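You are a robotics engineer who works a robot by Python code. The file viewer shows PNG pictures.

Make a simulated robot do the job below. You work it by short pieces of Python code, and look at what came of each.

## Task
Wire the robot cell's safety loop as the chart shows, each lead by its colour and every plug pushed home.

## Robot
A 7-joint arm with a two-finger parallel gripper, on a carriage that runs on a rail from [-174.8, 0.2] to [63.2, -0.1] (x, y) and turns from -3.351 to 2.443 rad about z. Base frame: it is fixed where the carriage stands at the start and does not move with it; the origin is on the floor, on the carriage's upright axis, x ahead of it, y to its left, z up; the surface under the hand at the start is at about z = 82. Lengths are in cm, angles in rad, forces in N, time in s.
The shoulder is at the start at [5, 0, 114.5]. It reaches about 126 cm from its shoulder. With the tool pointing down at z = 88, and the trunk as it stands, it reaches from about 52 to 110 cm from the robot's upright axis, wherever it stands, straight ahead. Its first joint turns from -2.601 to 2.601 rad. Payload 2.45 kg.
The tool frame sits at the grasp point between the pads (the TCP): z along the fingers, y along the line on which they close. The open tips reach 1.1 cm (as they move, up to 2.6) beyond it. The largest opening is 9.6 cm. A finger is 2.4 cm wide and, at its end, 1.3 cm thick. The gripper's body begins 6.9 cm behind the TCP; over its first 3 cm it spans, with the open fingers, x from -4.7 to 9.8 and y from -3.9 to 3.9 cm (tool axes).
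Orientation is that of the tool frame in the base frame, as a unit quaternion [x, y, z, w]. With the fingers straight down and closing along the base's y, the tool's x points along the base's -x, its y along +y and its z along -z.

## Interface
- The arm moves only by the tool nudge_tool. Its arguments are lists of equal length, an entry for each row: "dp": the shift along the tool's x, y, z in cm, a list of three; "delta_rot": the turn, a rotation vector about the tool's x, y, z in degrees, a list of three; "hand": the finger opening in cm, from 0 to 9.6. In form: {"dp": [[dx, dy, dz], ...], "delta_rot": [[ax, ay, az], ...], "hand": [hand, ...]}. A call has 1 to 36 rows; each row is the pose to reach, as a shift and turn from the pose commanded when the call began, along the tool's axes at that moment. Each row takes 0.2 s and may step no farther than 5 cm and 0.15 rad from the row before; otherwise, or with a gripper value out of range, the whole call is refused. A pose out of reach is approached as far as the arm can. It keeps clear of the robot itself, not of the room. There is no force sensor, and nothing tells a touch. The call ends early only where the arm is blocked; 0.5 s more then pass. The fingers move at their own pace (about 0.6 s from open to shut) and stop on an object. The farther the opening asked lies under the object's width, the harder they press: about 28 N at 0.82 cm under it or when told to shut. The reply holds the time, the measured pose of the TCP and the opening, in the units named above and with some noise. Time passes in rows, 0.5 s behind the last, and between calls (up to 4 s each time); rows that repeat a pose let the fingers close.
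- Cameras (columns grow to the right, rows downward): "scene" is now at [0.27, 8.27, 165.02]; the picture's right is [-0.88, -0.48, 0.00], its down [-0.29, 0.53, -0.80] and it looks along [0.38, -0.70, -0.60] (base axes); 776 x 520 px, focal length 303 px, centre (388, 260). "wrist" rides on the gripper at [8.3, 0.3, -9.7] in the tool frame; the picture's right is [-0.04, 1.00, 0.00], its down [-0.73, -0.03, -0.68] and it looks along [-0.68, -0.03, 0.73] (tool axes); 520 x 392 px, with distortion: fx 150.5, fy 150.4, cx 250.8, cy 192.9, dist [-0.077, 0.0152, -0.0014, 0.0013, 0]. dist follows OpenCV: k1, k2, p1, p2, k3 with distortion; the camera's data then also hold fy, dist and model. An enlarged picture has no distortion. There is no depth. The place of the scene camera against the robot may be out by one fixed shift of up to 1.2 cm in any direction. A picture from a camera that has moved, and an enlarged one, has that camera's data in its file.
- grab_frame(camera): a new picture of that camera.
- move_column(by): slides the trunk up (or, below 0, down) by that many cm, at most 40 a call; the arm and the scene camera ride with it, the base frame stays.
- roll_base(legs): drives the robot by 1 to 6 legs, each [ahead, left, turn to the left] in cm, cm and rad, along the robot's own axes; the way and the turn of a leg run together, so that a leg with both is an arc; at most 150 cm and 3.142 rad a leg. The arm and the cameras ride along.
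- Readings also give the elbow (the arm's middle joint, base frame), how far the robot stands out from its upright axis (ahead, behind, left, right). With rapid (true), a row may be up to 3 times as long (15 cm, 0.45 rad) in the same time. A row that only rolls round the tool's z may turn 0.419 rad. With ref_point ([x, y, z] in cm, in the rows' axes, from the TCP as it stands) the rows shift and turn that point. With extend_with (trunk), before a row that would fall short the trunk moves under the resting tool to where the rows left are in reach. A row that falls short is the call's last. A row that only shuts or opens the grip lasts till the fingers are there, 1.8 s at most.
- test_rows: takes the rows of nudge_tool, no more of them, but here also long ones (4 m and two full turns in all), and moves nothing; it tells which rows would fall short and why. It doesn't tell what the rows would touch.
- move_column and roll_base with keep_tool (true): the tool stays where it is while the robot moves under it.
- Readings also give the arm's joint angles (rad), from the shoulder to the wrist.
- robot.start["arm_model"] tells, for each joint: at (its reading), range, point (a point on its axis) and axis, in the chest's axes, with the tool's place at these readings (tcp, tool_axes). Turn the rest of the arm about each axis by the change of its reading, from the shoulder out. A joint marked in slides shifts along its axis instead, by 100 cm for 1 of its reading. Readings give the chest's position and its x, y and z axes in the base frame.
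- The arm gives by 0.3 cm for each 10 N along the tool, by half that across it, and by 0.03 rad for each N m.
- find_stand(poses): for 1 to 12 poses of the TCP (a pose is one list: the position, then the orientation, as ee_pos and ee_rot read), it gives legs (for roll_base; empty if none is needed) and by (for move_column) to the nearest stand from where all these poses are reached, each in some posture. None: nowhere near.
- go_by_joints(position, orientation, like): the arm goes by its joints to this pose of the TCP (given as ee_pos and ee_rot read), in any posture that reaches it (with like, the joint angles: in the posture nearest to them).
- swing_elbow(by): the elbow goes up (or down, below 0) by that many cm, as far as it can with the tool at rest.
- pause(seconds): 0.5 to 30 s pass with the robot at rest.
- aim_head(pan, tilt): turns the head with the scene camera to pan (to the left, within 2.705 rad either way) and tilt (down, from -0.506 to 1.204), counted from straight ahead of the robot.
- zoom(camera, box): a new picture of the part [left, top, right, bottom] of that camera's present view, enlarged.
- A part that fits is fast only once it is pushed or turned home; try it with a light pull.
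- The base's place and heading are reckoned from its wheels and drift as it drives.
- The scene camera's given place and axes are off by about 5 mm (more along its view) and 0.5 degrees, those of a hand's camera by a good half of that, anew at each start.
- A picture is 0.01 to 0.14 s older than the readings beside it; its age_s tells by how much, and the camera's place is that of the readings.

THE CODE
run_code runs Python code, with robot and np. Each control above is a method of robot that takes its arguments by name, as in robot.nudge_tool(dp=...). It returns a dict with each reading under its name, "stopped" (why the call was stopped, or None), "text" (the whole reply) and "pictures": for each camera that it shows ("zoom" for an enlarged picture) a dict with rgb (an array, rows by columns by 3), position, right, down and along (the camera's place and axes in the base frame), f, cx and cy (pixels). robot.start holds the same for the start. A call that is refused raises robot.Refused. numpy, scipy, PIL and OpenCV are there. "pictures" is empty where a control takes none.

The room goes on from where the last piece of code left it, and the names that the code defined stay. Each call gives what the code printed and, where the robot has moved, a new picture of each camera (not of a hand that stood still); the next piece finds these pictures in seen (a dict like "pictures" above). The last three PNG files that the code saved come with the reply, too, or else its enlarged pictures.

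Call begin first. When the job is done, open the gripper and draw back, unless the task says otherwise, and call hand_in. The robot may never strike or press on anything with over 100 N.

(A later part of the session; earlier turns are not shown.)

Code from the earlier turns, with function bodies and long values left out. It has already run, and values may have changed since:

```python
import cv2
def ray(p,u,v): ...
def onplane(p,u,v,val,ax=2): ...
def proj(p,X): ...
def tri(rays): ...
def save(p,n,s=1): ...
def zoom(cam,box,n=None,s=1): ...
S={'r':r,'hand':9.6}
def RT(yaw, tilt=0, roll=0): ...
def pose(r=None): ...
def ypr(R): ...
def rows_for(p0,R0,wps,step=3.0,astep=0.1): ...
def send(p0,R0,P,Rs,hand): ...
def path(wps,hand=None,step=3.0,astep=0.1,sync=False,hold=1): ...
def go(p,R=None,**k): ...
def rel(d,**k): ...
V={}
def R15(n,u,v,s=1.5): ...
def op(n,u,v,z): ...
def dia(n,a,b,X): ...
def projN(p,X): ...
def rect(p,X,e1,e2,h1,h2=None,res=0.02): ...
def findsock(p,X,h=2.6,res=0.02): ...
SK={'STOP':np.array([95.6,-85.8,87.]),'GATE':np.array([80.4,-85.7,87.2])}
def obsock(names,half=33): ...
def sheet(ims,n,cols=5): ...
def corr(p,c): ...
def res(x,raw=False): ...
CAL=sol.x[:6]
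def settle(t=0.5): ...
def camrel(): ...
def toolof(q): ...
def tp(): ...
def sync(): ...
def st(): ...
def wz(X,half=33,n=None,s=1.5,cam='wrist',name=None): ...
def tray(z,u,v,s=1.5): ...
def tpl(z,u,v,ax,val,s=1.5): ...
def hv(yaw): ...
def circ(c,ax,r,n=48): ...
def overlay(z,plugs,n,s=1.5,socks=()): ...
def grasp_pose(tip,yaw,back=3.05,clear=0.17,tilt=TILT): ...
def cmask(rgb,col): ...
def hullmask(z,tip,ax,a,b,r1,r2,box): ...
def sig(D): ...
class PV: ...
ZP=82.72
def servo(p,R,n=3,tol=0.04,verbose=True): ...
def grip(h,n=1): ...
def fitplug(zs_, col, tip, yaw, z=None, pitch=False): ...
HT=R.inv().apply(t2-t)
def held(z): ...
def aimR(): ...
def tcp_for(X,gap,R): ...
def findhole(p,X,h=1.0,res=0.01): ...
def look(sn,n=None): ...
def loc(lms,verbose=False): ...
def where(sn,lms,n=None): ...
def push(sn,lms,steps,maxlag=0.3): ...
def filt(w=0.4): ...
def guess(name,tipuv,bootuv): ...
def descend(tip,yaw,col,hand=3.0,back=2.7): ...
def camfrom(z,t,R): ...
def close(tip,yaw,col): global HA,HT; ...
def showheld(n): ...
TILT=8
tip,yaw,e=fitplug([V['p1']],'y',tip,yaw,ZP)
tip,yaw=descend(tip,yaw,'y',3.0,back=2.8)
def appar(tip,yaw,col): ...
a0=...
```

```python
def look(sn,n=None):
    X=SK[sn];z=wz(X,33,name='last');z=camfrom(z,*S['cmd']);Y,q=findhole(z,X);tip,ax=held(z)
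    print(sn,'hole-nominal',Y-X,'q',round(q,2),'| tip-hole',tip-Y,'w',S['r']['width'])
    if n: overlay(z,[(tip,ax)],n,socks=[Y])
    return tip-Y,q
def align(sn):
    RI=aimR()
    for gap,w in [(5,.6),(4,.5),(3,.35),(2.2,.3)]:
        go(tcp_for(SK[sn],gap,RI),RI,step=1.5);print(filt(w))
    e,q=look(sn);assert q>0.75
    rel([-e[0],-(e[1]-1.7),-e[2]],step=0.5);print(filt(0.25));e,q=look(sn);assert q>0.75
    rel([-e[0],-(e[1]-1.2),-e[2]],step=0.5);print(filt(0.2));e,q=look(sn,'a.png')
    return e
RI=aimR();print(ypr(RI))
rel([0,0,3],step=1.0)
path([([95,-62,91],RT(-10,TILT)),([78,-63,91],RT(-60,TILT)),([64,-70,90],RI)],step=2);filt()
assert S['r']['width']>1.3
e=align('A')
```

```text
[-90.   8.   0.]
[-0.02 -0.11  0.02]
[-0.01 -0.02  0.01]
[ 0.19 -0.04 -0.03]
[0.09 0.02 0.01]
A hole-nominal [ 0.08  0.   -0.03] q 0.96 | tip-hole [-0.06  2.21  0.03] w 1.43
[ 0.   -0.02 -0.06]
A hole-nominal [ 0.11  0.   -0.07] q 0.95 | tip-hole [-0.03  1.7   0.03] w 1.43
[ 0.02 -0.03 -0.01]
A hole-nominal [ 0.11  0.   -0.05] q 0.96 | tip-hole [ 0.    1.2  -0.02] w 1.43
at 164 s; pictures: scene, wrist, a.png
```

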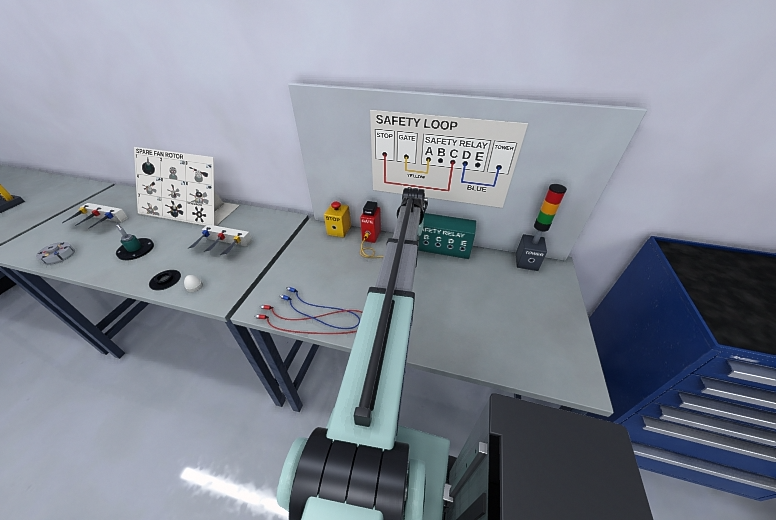

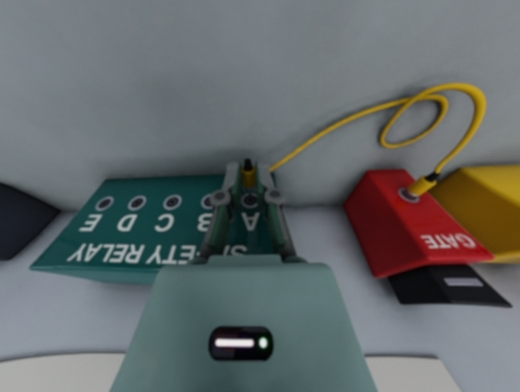

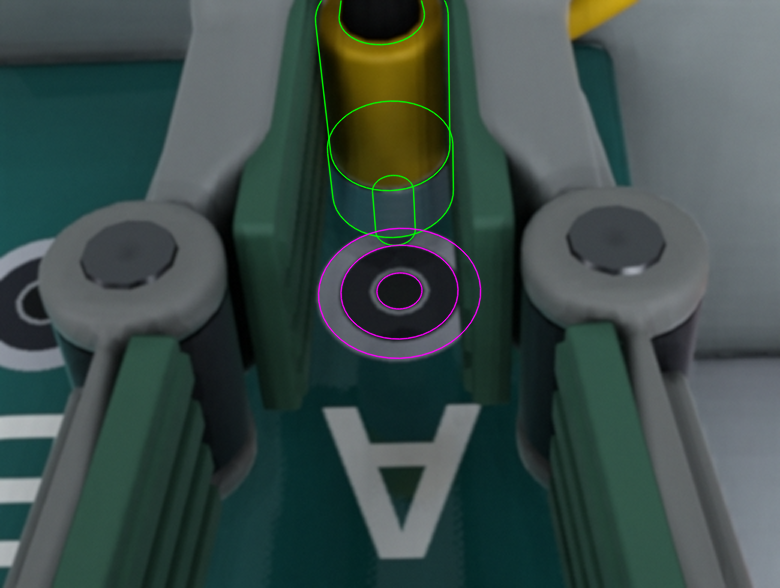

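```python
SK['B']=(SK['A']+SK['C'])/2;SK['E']=2*SK['D']-SK['C']
def push(sn,lms,steps,maxlag=0.3):
    if 'y0' not in S:
        e,ax,k,e2=where(sn,lms);g=(S['cmd'][0]+S['cmd'][1].apply(HT)-SK[sn])[1]
        S['y0']=g-S['cmd'][0][1];S['b0']=e-[0,g,0];print('start',e,g,ax,k)
    for s in steps:
        rel([0,-s,0],step=0.25);e,ax,k,e2=where(sn,lms);e=e-S['b0'];cg=S['cmd'][0][1]+S['y0']
        print('cmd gap %.2f'%cg,'true',e,'lag %.2f'%(e[1]-cg),ax,k,'raw',e2,'w',S['r']['width'])
        if e[1]-cg>maxlag: break
    overlay(V['last'],[held(V['last'])],'a.png');save(V['last'],'b.png',1.5)
LM=['C','D','E','GATE'];loc(LM,True)
push('A',LM,[0.9,0.3,0.3,0.3,0.2],0.4)
```

```text
C [ 0.2   0.   -0.03] 0.98
D [ 0.23  0.   -0.02] 0.98
E [ 0.29  0.   -0.02] 0.98
GATE [-0.16  0.    0.  ] 0.45
start [-0.03  1.25  0.01] 1.1952806337942405 [-0.01 -1.   -0.  ] 3
cmd gap 0.30 true [ 0.    0.33 -0.03] lag 0.04 [-0.01 -1.    0.  ] 3 raw [ 0.04  0.41 -0.14] w 1.43
cmd gap -0.00 true [-0.02  0.06  0.01] lag 0.06 [-0.01 -1.    0.  ] 3 raw [-0.02  0.14 -0.15] w 1.43
cmd gap -0.30 true [-0.01 -0.14  0.02] lag 0.17 [-0.01 -1.   -0.  ] 3 raw [ 0.03 -0.1  -0.06] w 1.43
cmd gap -0.60 true [ 0.01 -0.25  0.04] lag 0.35 [-0.01 -1.   -0.01] 3 raw [ 0.16 -0.22 -0.04] w 1.43
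cmd gap -0.80 true [-0.03 -0.38 -0.  ] lag 0.42 [-0.01 -1.   -0.01] 3 raw [ 0.06 -0.35 -0.15] w 1.43
at 167 s; pictures: scene, wrist, a.png, b.png
```

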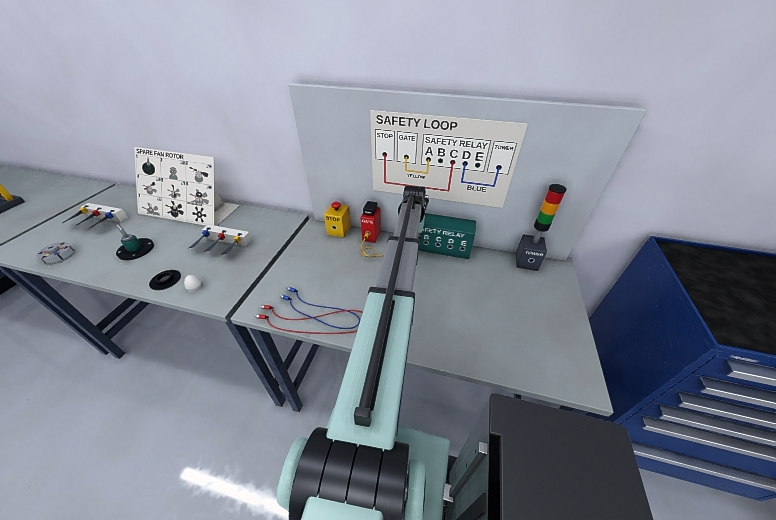

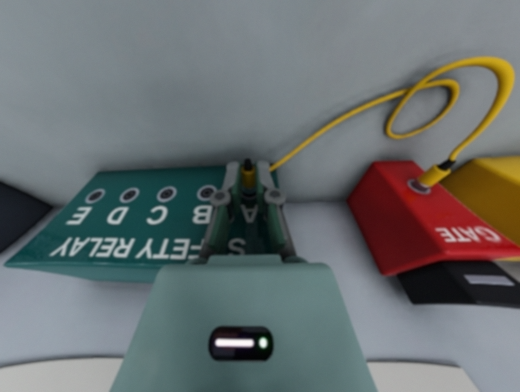

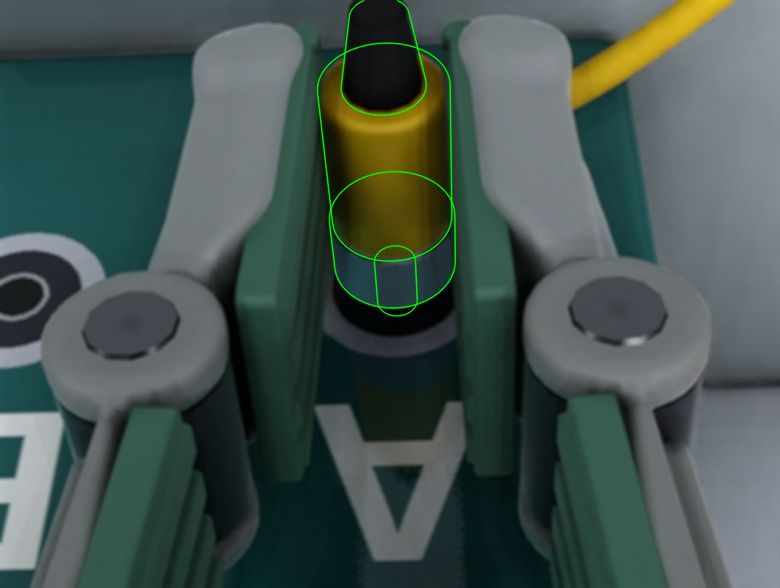

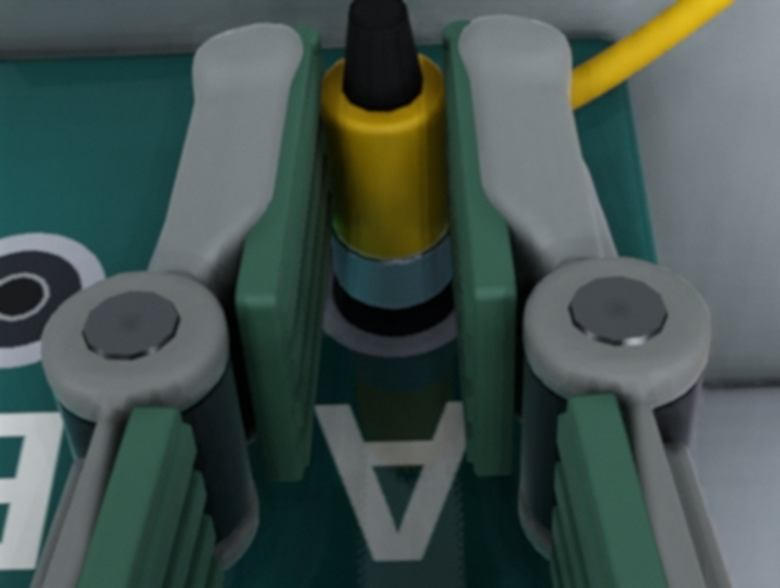

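```python
push('A',LM,[0.2,0.2,0.15,0.15],0.68)
```

```text
cmd gap -1.00 true [-0.04 -0.63  0.  ] lag 0.38 [-0.01 -1.   -0.01] 3 raw [-0.04 -0.68  0.01] w 1.43
cmd gap -1.20 true [-0.   -0.79  0.05] lag 0.42 [-0.01 -1.   -0.01] 3 raw [-0.04 -0.75 -0.02] w 1.43
cmd gap -1.35 true [-0.   -0.8   0.04] lag 0.55 [-0.01 -1.   -0.01] 3 raw [ 0.06 -0.77 -0.04] w 1.43
cmd gap -1.50 true [-0.07 -0.9  -0.05] lag 0.61 [-0.01 -1.   -0.02] 2 raw [ 0.17 -0.99 -0.14] w 1.43
at 170 s; pictures: scene, wrist, a.png, b.png
```

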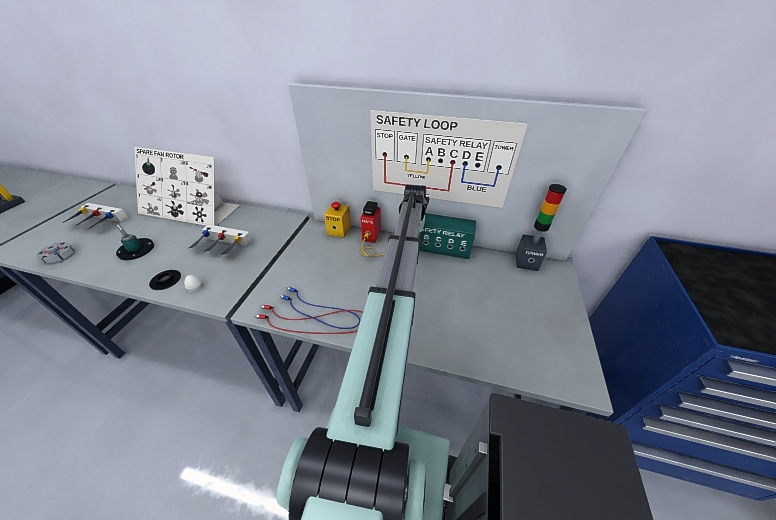

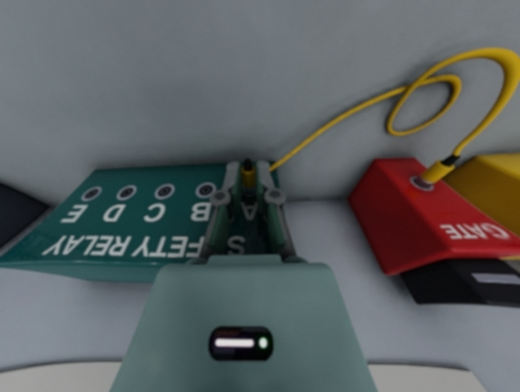

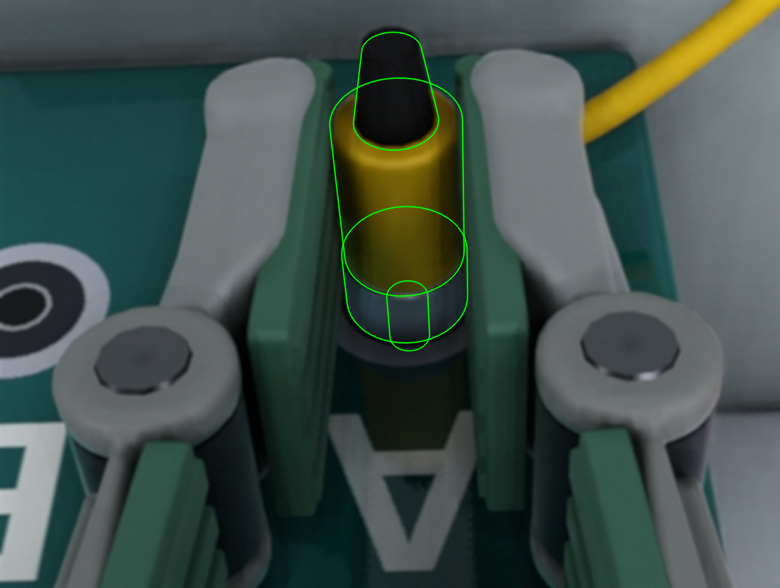

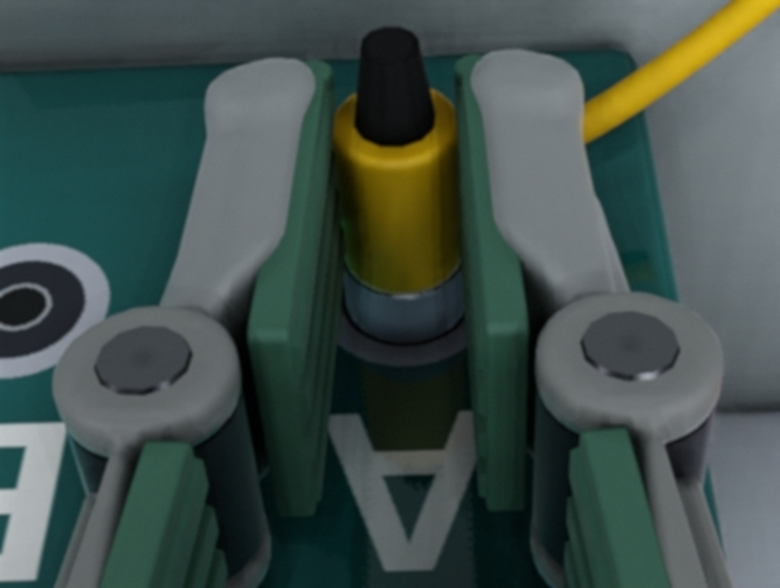

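```python
def release(sn,lms):
    cg=S['cmd'][0][1]+S['y0']
    push(sn,lms,[cg+0.85,-0.15,0.15],0.7)
    del S['y0']
    grip(2.6,3)
    rel([0,0.3,4],step=1.0)
    rel([0,4,3],step=2)
    wz(SK[sn]+[0,1.5,0],33,'b.png',s=1.5)
release('A',LM)
path([([75,-60,100],RT(-45,0)),([96,-47,100],RT(0,0))]);filt()
_=wz(SK['A']+[8,3,0],43,'a.png',s=1.5,cam='scene')
z=wz([88,-47,82.5],90,'c.png',s=2,name='rb')
```

```text
cmd gap -0.85 true [-0.   -0.81  0.02] lag 0.04 [-0.01 -1.   -0.  ] 3 raw [ 0.12 -0.79 -0.1 ] w 1.43
cmd gap -0.70 true [-0.02 -0.82  0.04] lag -0.12 [-0.01 -1.    0.  ] 3 raw [ 0.03 -0.79 -0.06] w 1.43
cmd gap -0.85 true [-0.02 -0.82  0.03] lag 0.03 [-0.01 -1.   -0.  ] 3 raw [ 0.04 -0.79 -0.07] w 1.43
at 180 s; pictures: scene, wrist, b.png, a.png, c.png
```

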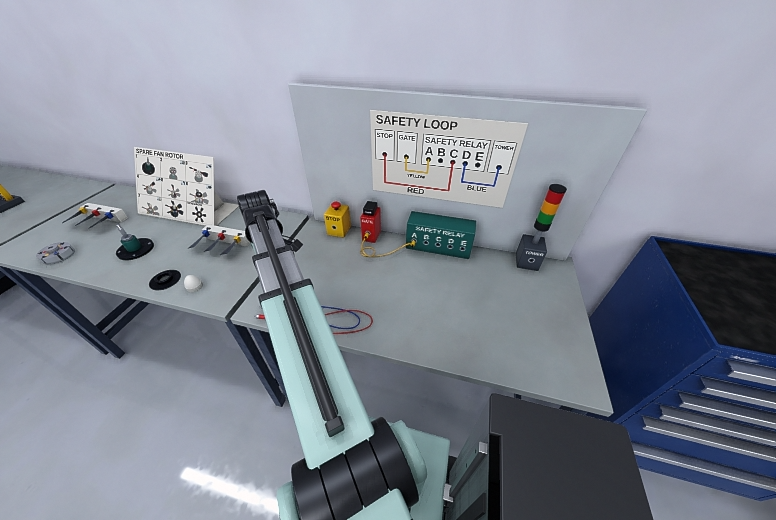

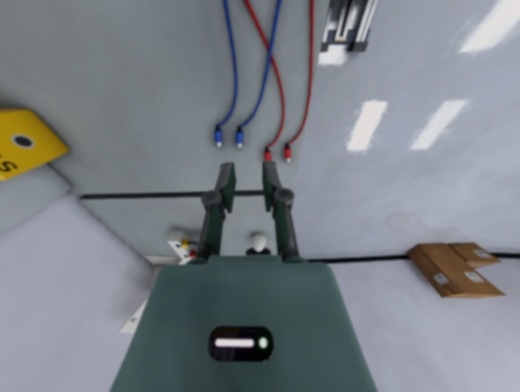

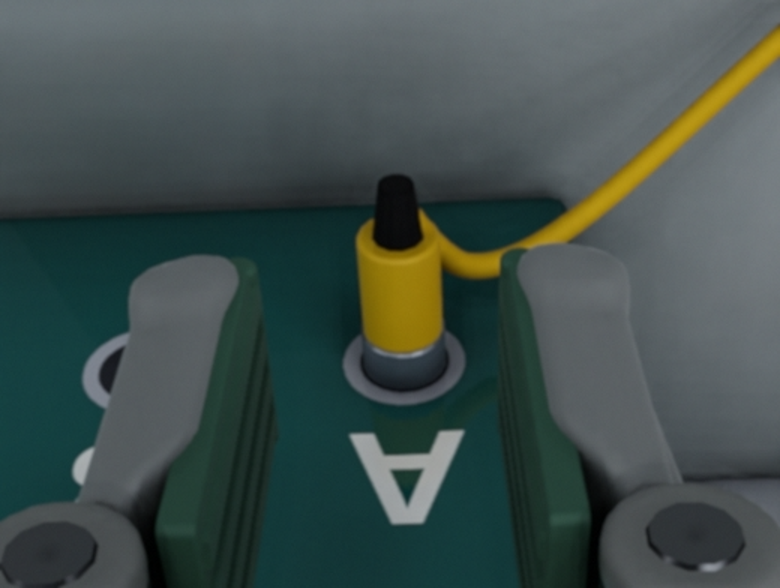

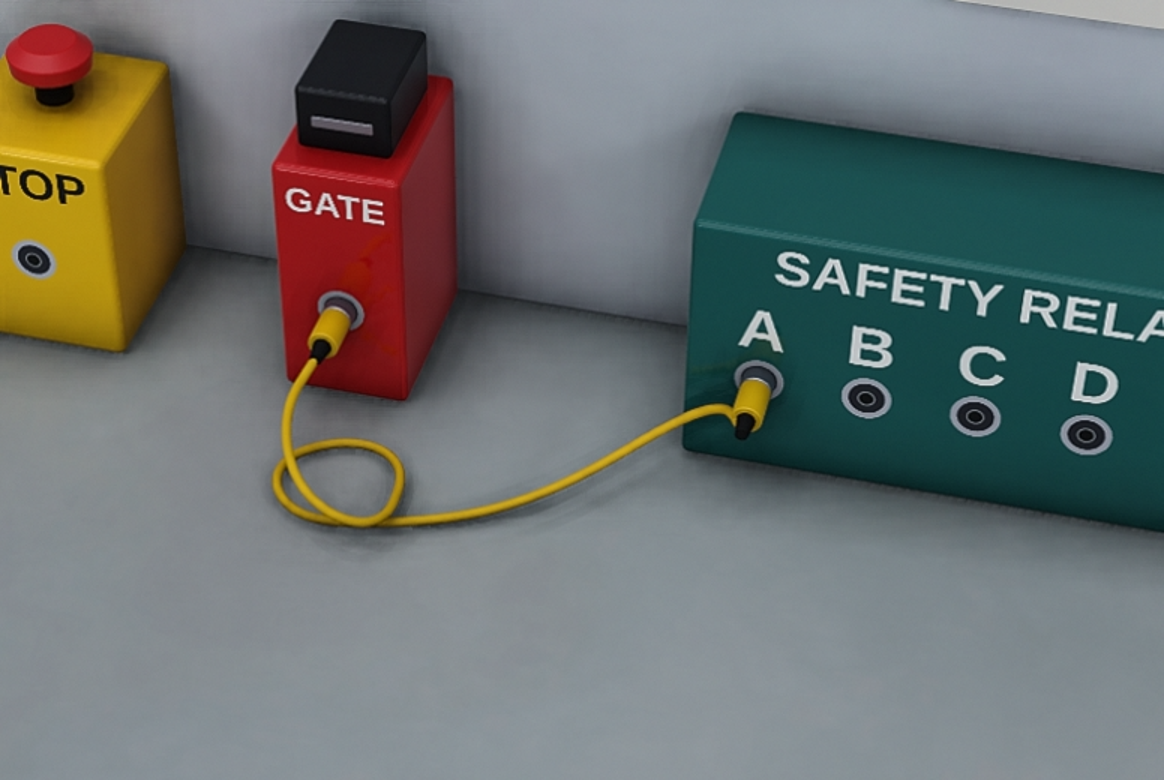

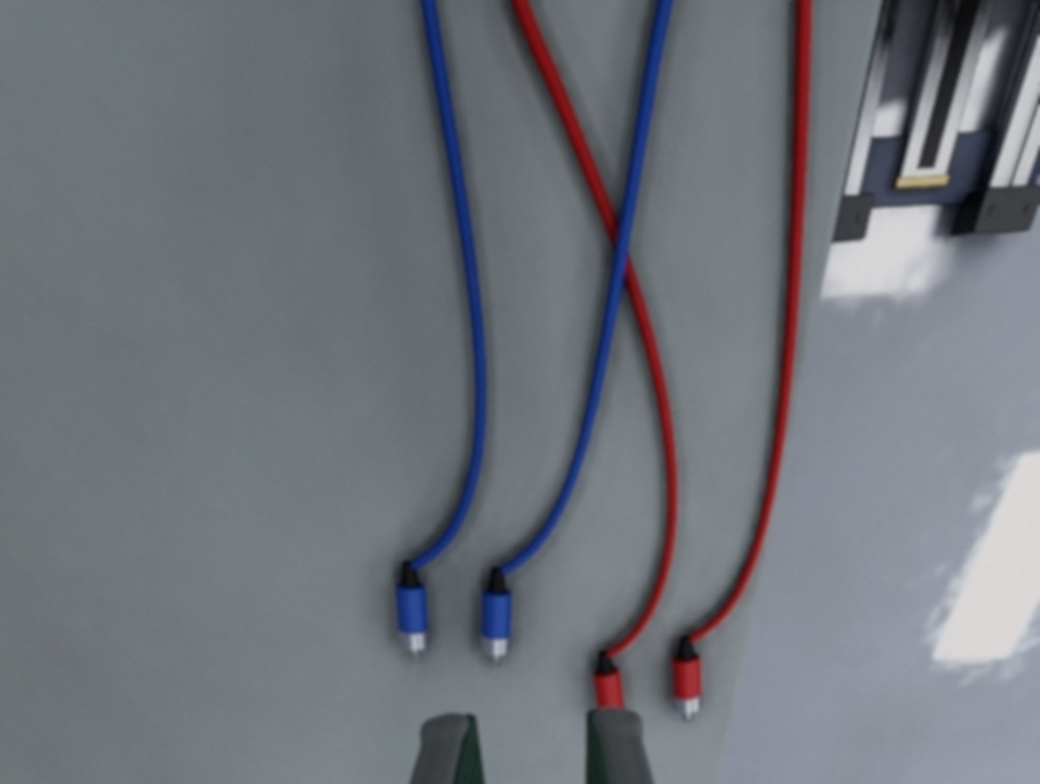

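```python
go([84,-47,100],RT(0,-10));filt()
z=wz([80,-49,82.5],33,'a.png',s=1.5)
z=wz([84,-47,82.5],105,'c.png',s=2,name='rb')
```

```text
at 181 s; pictures: scene, wrist, a.png, c.png
```

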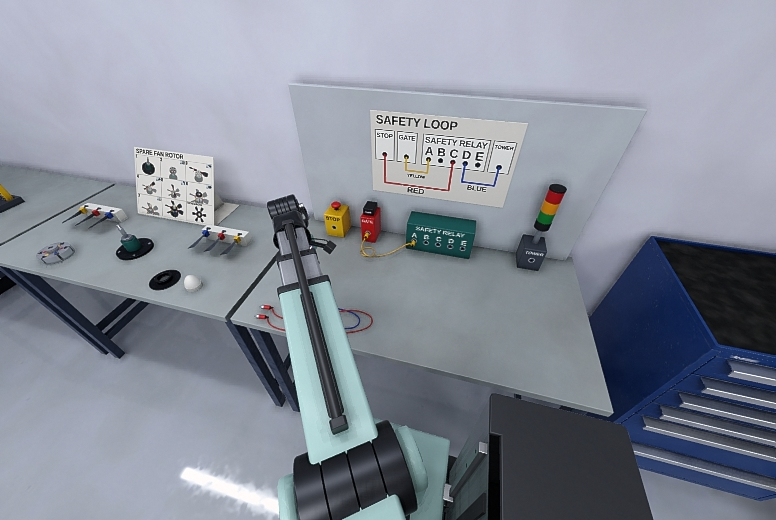

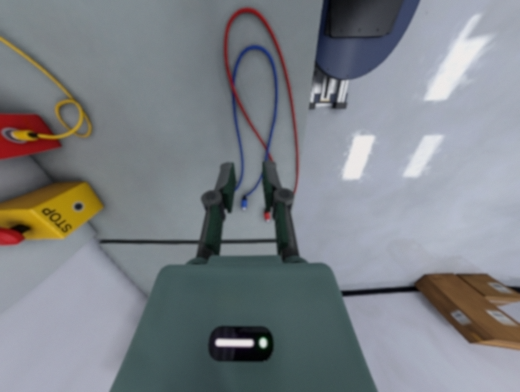

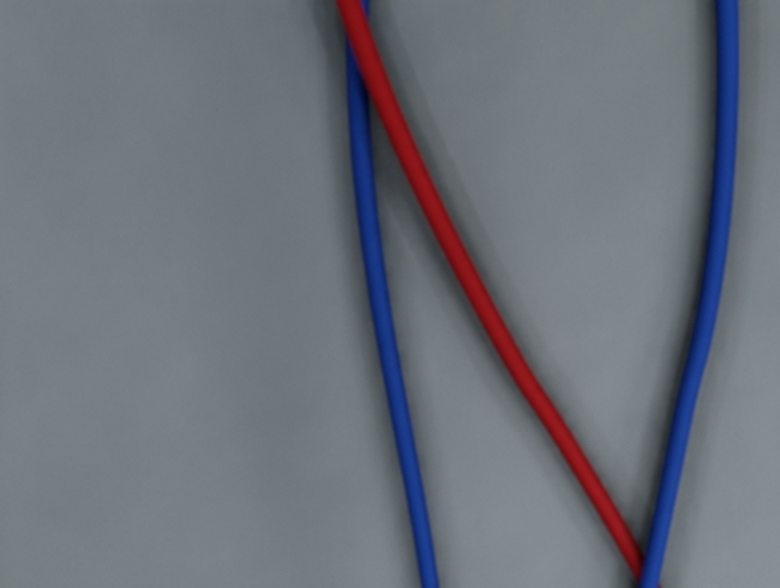

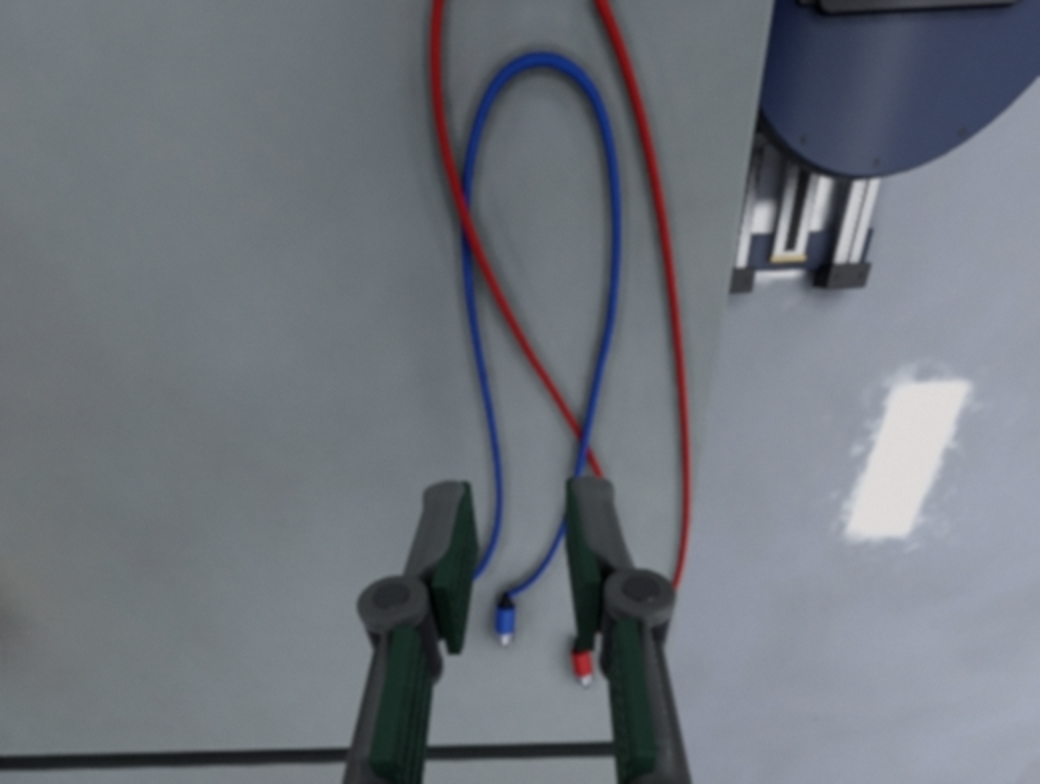

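```python
go([102.5,-41,93],RT(0,0));filt(0.6)
z=wz([102.5,-42,ZP],40,'b.png',name='p1')
```

```text
at 183 s; pictures: scene, wrist, b.png
```

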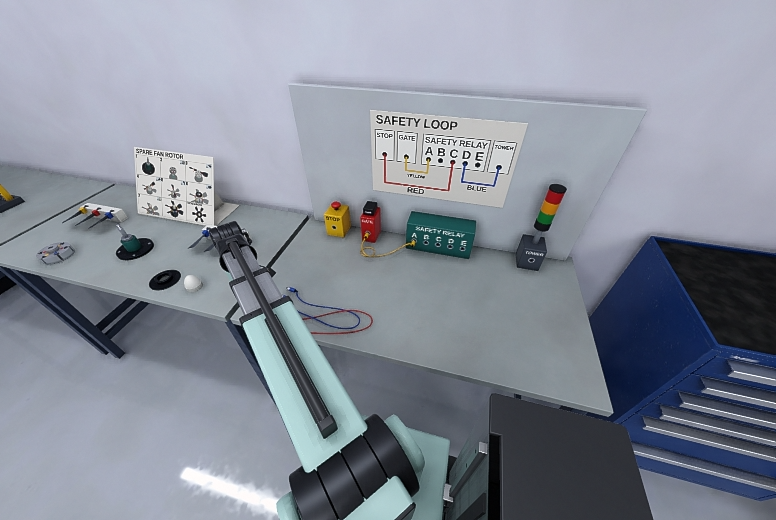

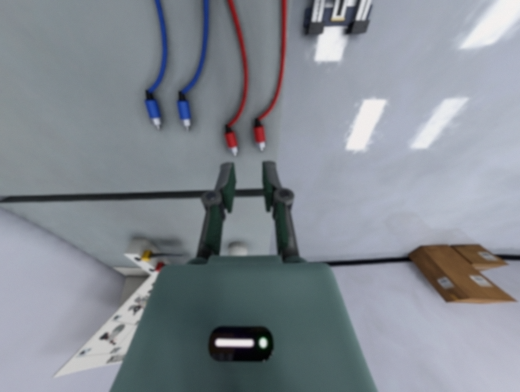

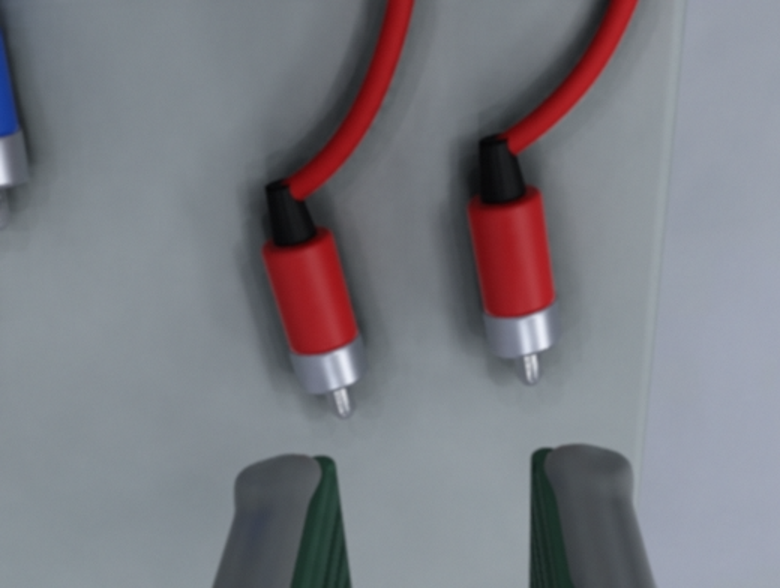

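```python
TILT=8
tip,yaw=guess('p1',(530,383),(493,141))
tip,yaw,e=fitplug([V['p1']],'r',tip,yaw,ZP);print(tip,yaw,e)
tip,yaw=descend(tip,yaw,'r',2.6,back=2.8)
def touch(tip,yaw,col):
    # step down to the table, stop at the first lag, rise just clear
    a0=appar(tip,yaw,col)[0];dn=0
    for i in range(4):
        rel([0,0,-0.08]);a=appar(tip,yaw,col)[0];print('z %.2f'%S['cmd'][0][2],'%.3f'%(a-a0))
        if a-a0<-0.05: break
    lag=max(0,(a0-a))*np.tan(np.radians(50-TILT))
    rel([0,0,lag+0.04]);print('final z',S['cmd'][0][2])
```

```text
len 4.714593553028614
[104.13 -39.32  82.72] 8.551711098113048 0.058372725075912596
[ 0.12  0.08 -0.08]
[ 0.05 -0.07  0.  ]
refit [104.1  -39.34  82.72] 8.851573462328151 0.13333869628546385
[-0.12 -0.04  0.  ]
[-0.01  0.04  0.14]
cam-pos [100.98 -39.62  84.84] [8.51 8.12 0.04] | ee [101.07 -39.66  84.91] w 2.58 | cmd [101.04 -39.74  84.86] [8.7 8.  0. ] t 187.1
at 187 s; pictures: scene, wrist, b.png, a.png
```

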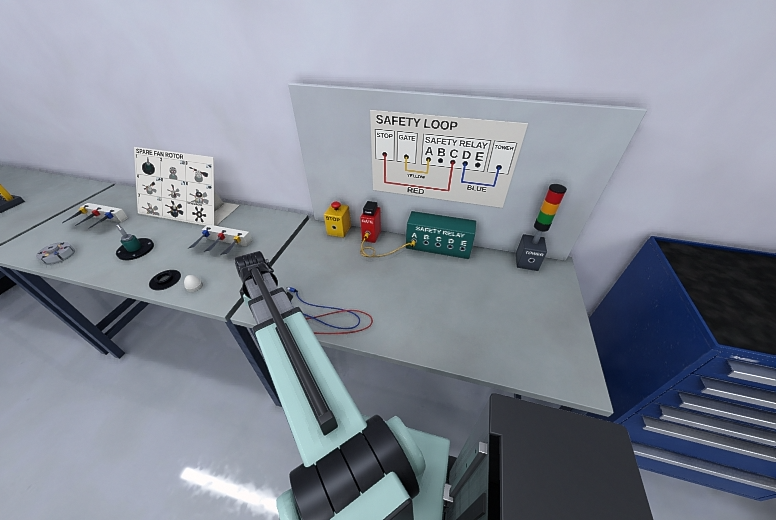

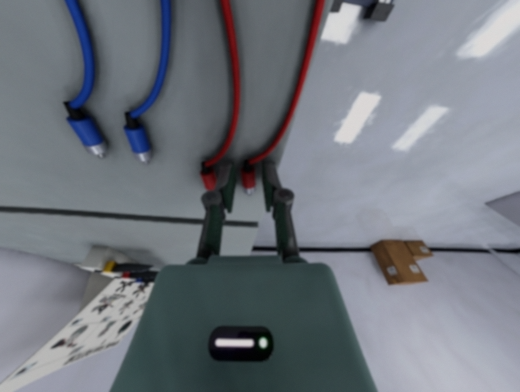

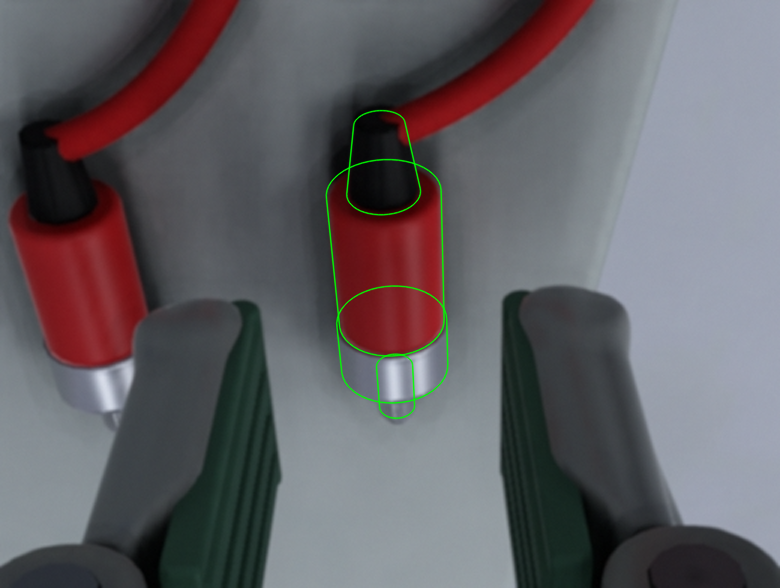

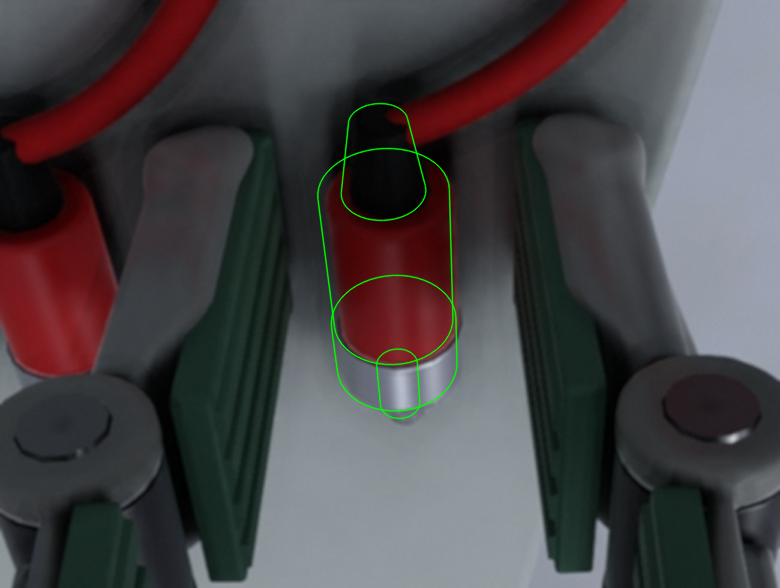

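```python
touch(tip,yaw,'r')
close(tip,yaw,'r')
rel([0,0,2],step=0.5);print(S['r']['width'])
showheld('b.png')
```

```text
z 84.78 -0.190
final z 84.99567973973195
cam-pos [101.14 -39.6   85.09] [ 8.91  8.13 -0.01] | ee [101.18 -39.8   85.09] w 1.39 | cmd [101.04 -39.74  85.  ] [8.7 8.  0. ] t 190.5
[104.03 -39.36  82.72] 8.607503030003054 0.2070042554428948
HT [-2.67 -0.08  2.67] [-0.99 -0.    0.14]
1.39
at 192 s; pictures: scene, wrist, a.png, b.png
```

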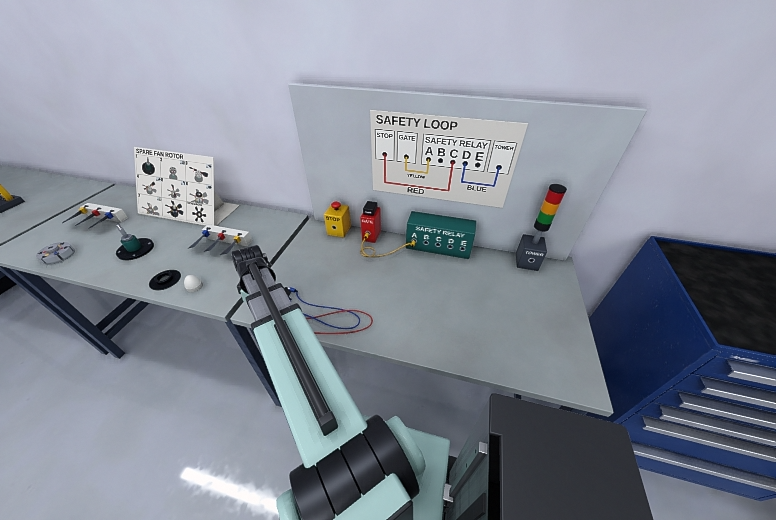

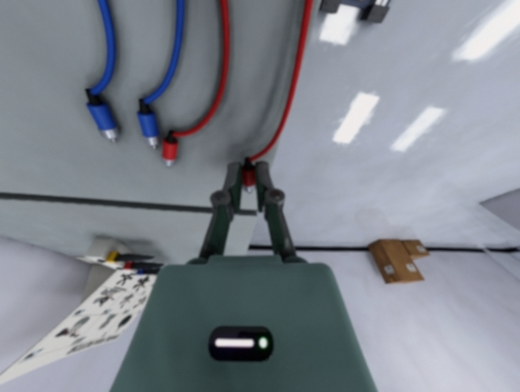

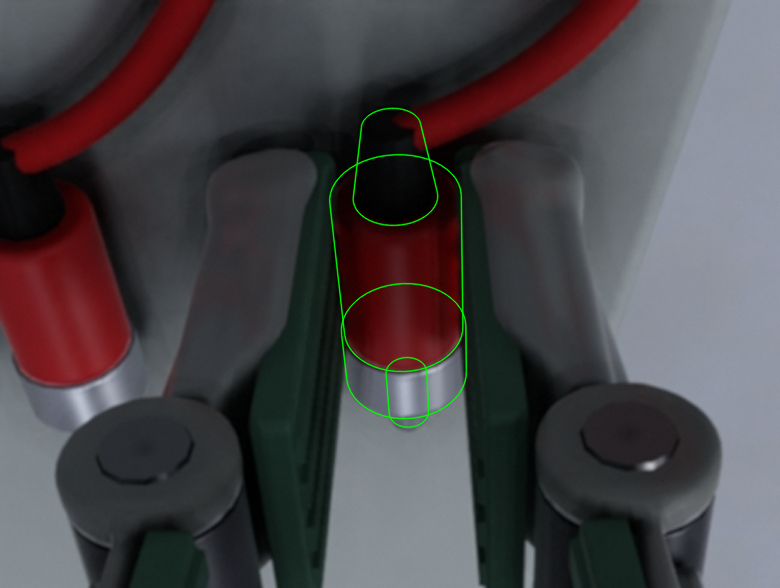

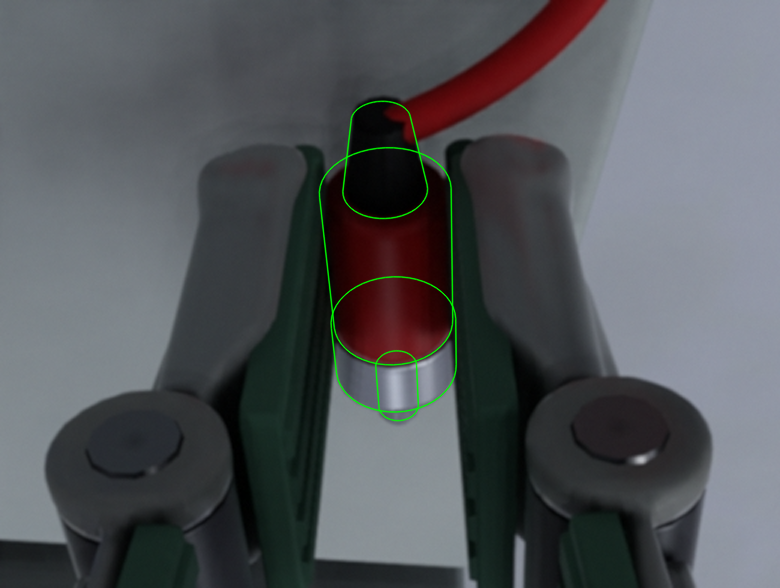

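```python
def cmask(rgb,col):
    f=cv2.GaussianBlur(rgb.astype(np.float32),(0,0),0.8)+1;r_,g,b=f[...,0],f[...,1],f[...,2]
    if col=='y': m=(np.minimum(r_,g*1.25)-b)/np.maximum(r_,20)/0.7
    if col=='r': m=(r_-np.maximum(g,b))/np.maximum(r_,14)/0.6
    if col=='b': m=(b-r_)/np.maximum(b,14)/0.65
    return np.clip((m-0.5)*2+0.5,0,1)
rel([0,0,-1.98],step=0.5)
grip(1.9,2)
c=S['cmd'][0];go([c[0],c[1],84.78]);st()
close(tip,yaw,'r')
rel([0,0,2],step=0.5);print(S['r']['width'])
showheld('b.png')
```

```text
cam-pos [101.1  -39.59  84.75] [ 8.98  8.12 -0.04] | ee [101.1  -39.77  84.7 ] w 1.88 | cmd [101.04 -39.74  84.78] [8.7 8.  0. ] t 197.3
cam-pos [101.1  -39.59  84.75] [ 8.97  8.12 -0.03] | ee [101.1  -39.78  84.7 ] w 1.39 | cmd [101.04 -39.74  84.78] [8.7 8.  0. ] t 198.9
[104.23 -39.33  82.72] 8.791122538875285 0.189028201164662
HT [-2.89 -0.07  2.49] [-0.99  0.    0.14]
1.39
at 201 s; pictures: scene, wrist, a.png, b.png
```

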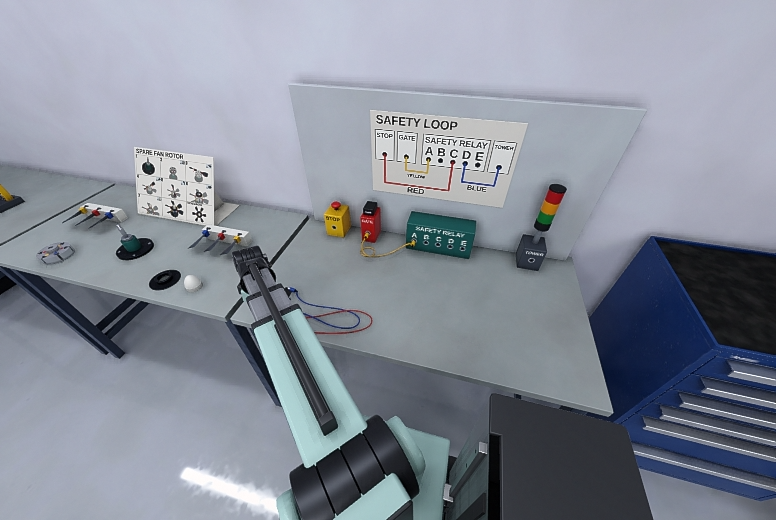

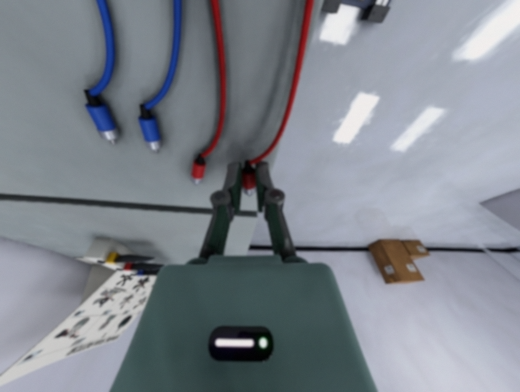

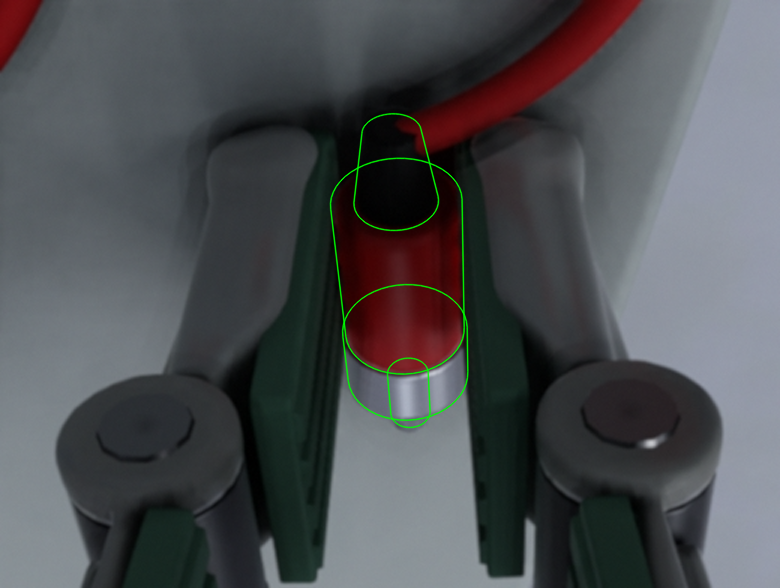

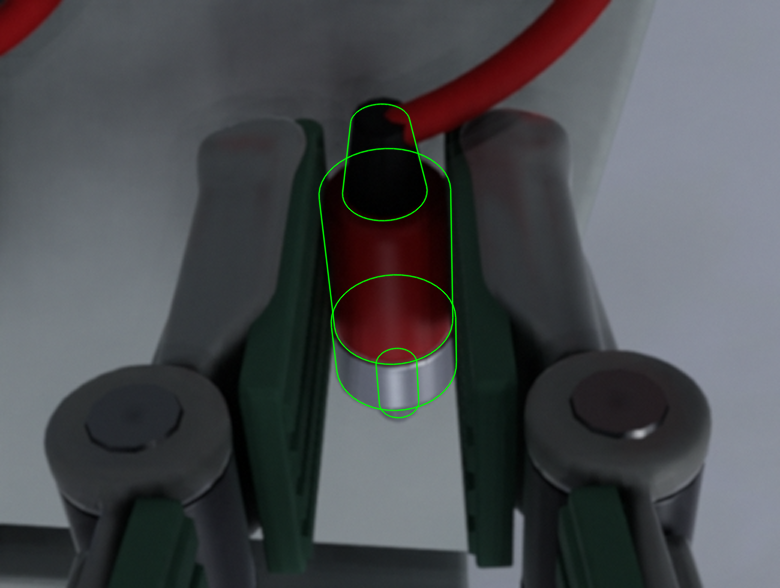

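```python
path([([97,-42,95],RT(5,TILT)),([86,-47,102],RT(-15,TILT)),([72,-55,102],RT(-45,TILT)),([60,-63,97],RT(-75,TILT))],step=1.8);filt();print(S['r']['width'])
_=wz([80,-52,83],90,'a.png',s=1.5,cam='scene')
```

```text
1.39
at 212 s; pictures: scene, wrist, a.png
```

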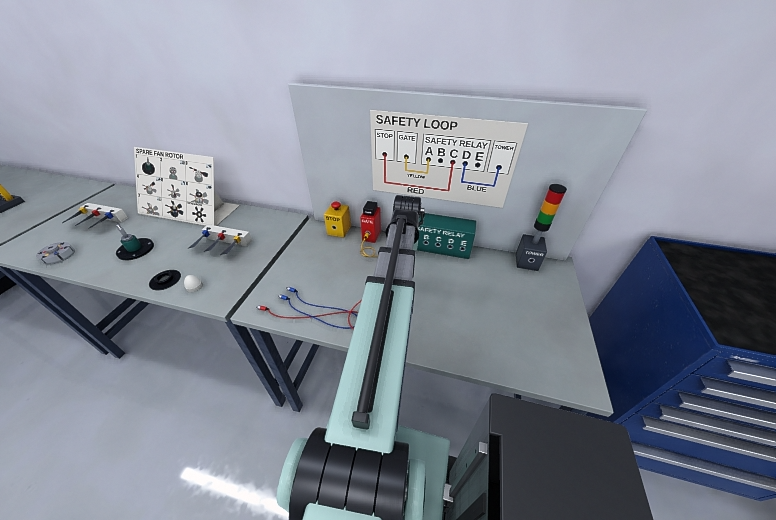

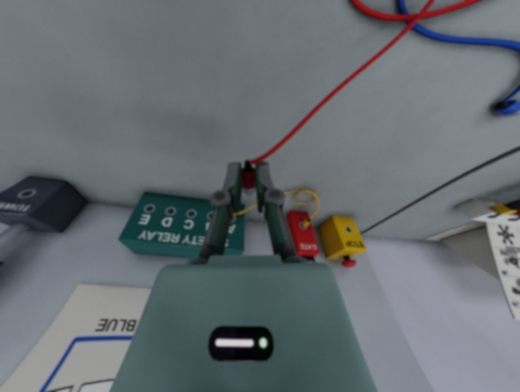

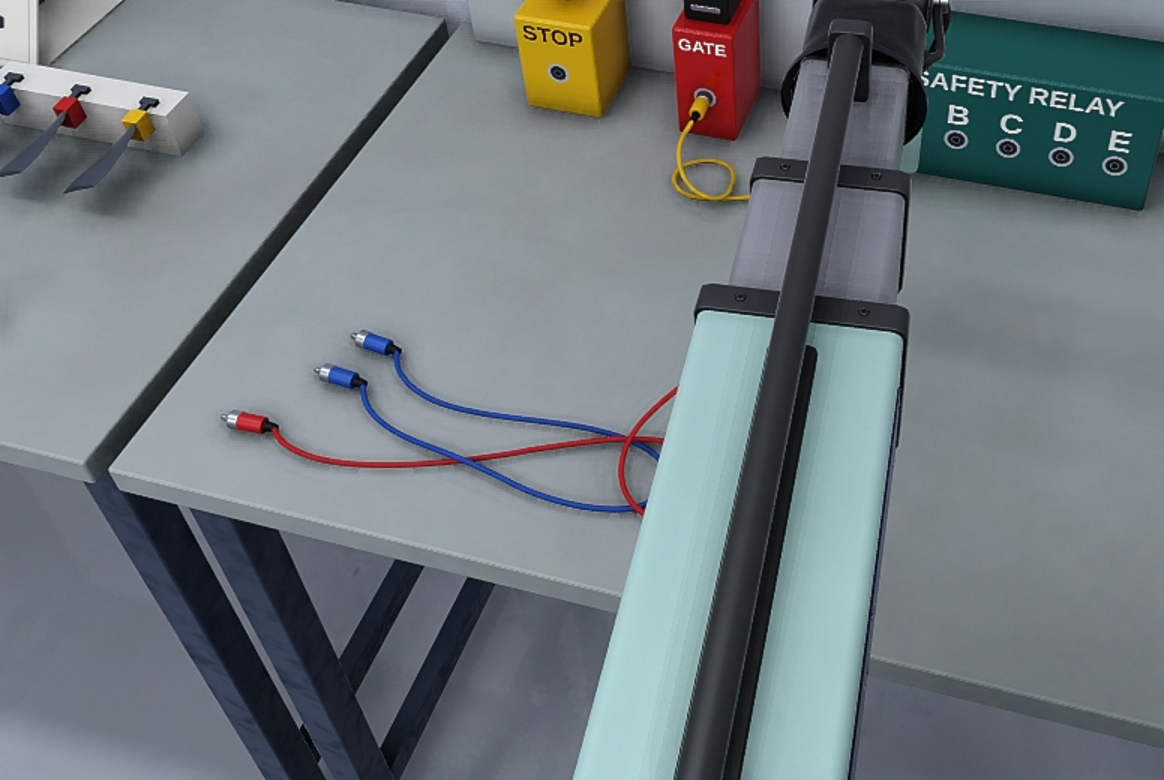

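```python
RI=aimR()
path([([48,-66,100],RI),([42,-68,98],RI)],step=1.5);filt();print(S['r']['width'])
_=wz([80,-52,83],80,'a.png',s=1.5,cam='scene')
```

```text
1.39
at 217 s; pictures: scene, wrist, a.png
```

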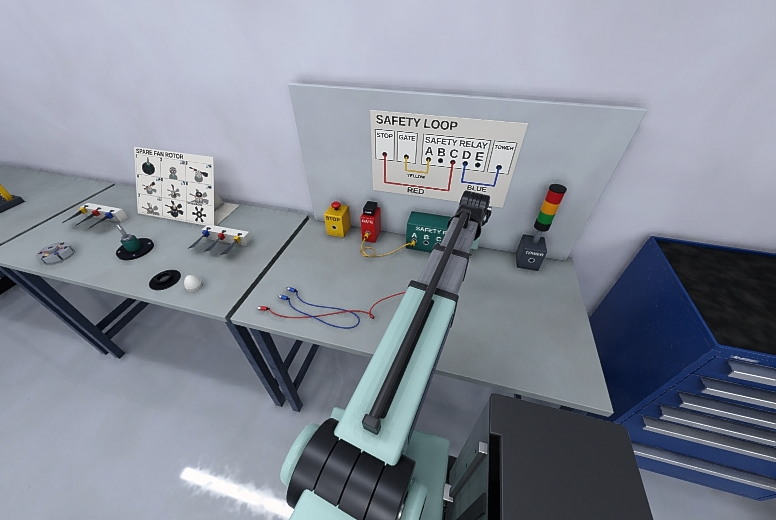

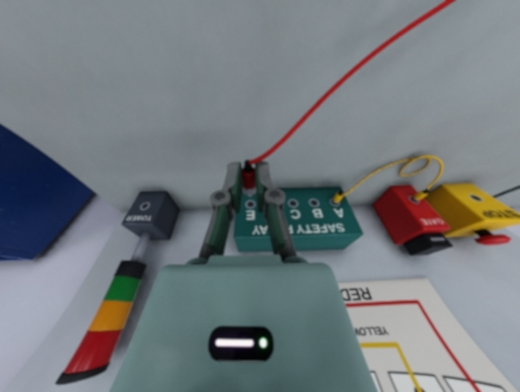

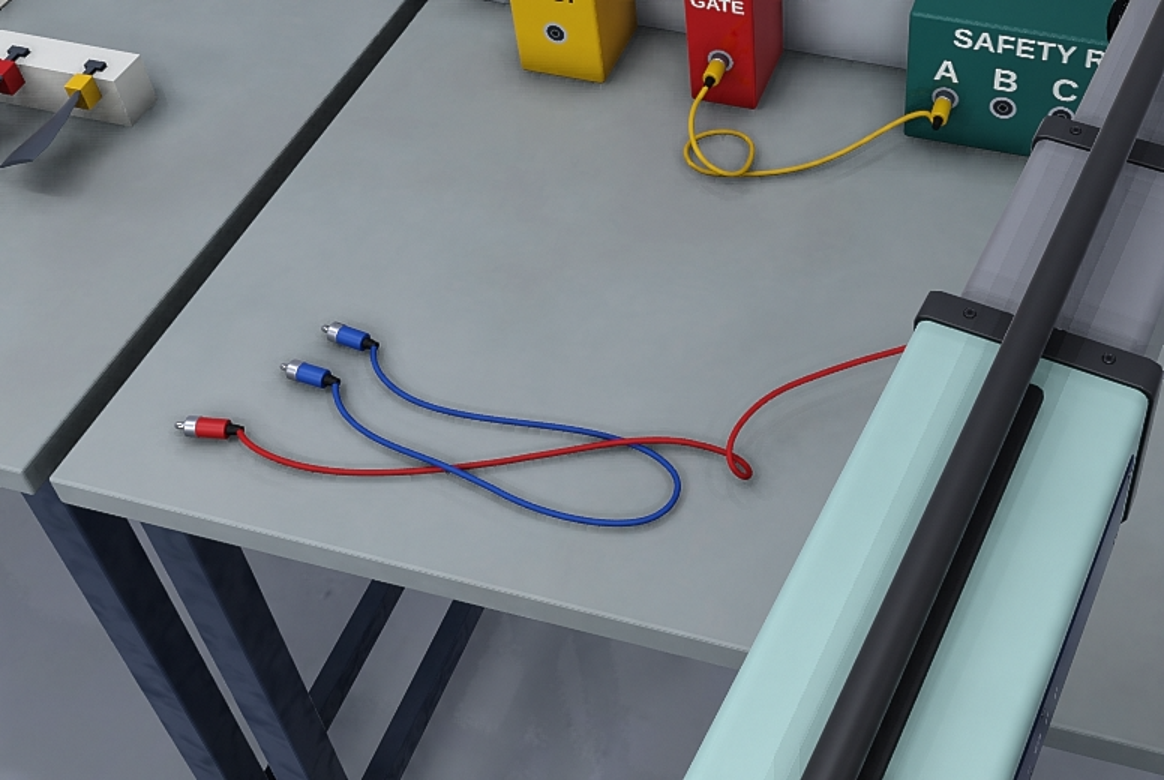

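```python
go([50,-73,91],RI,step=1.5);filt()
e=align('C')
LM=['D','E','B'];loc(LM,True)
```

```text
[0.07 0.01 0.03]
[ 0.03 -0.01  0.06]
[-0.02 -0.03 -0.02]
[-0.06 -0.   -0.01]
C hole-nominal [ 0.01  0.   -0.01] q 0.96 | tip-hole [-0.02  2.2   0.01] w 1.39
[ 0.07  0.07 -0.07]
C hole-nominal [ 0.    0.   -0.03] q 0.96 | tip-hole [0.03 1.72 0.  ] w 1.39
[-0.03 -0.02  0.09]
C hole-nominal [ 0.03  0.   -0.1 ] q 0.95 | tip-hole [-0.04  1.2   0.09] w 1.39
D [-0.14  0.    0.  ] 0.59
E [-0.09  0.   -0.02] 0.98
B [-0.14  0.    0.01] 0.91
at 226 s; pictures: scene, wrist, a.png
```

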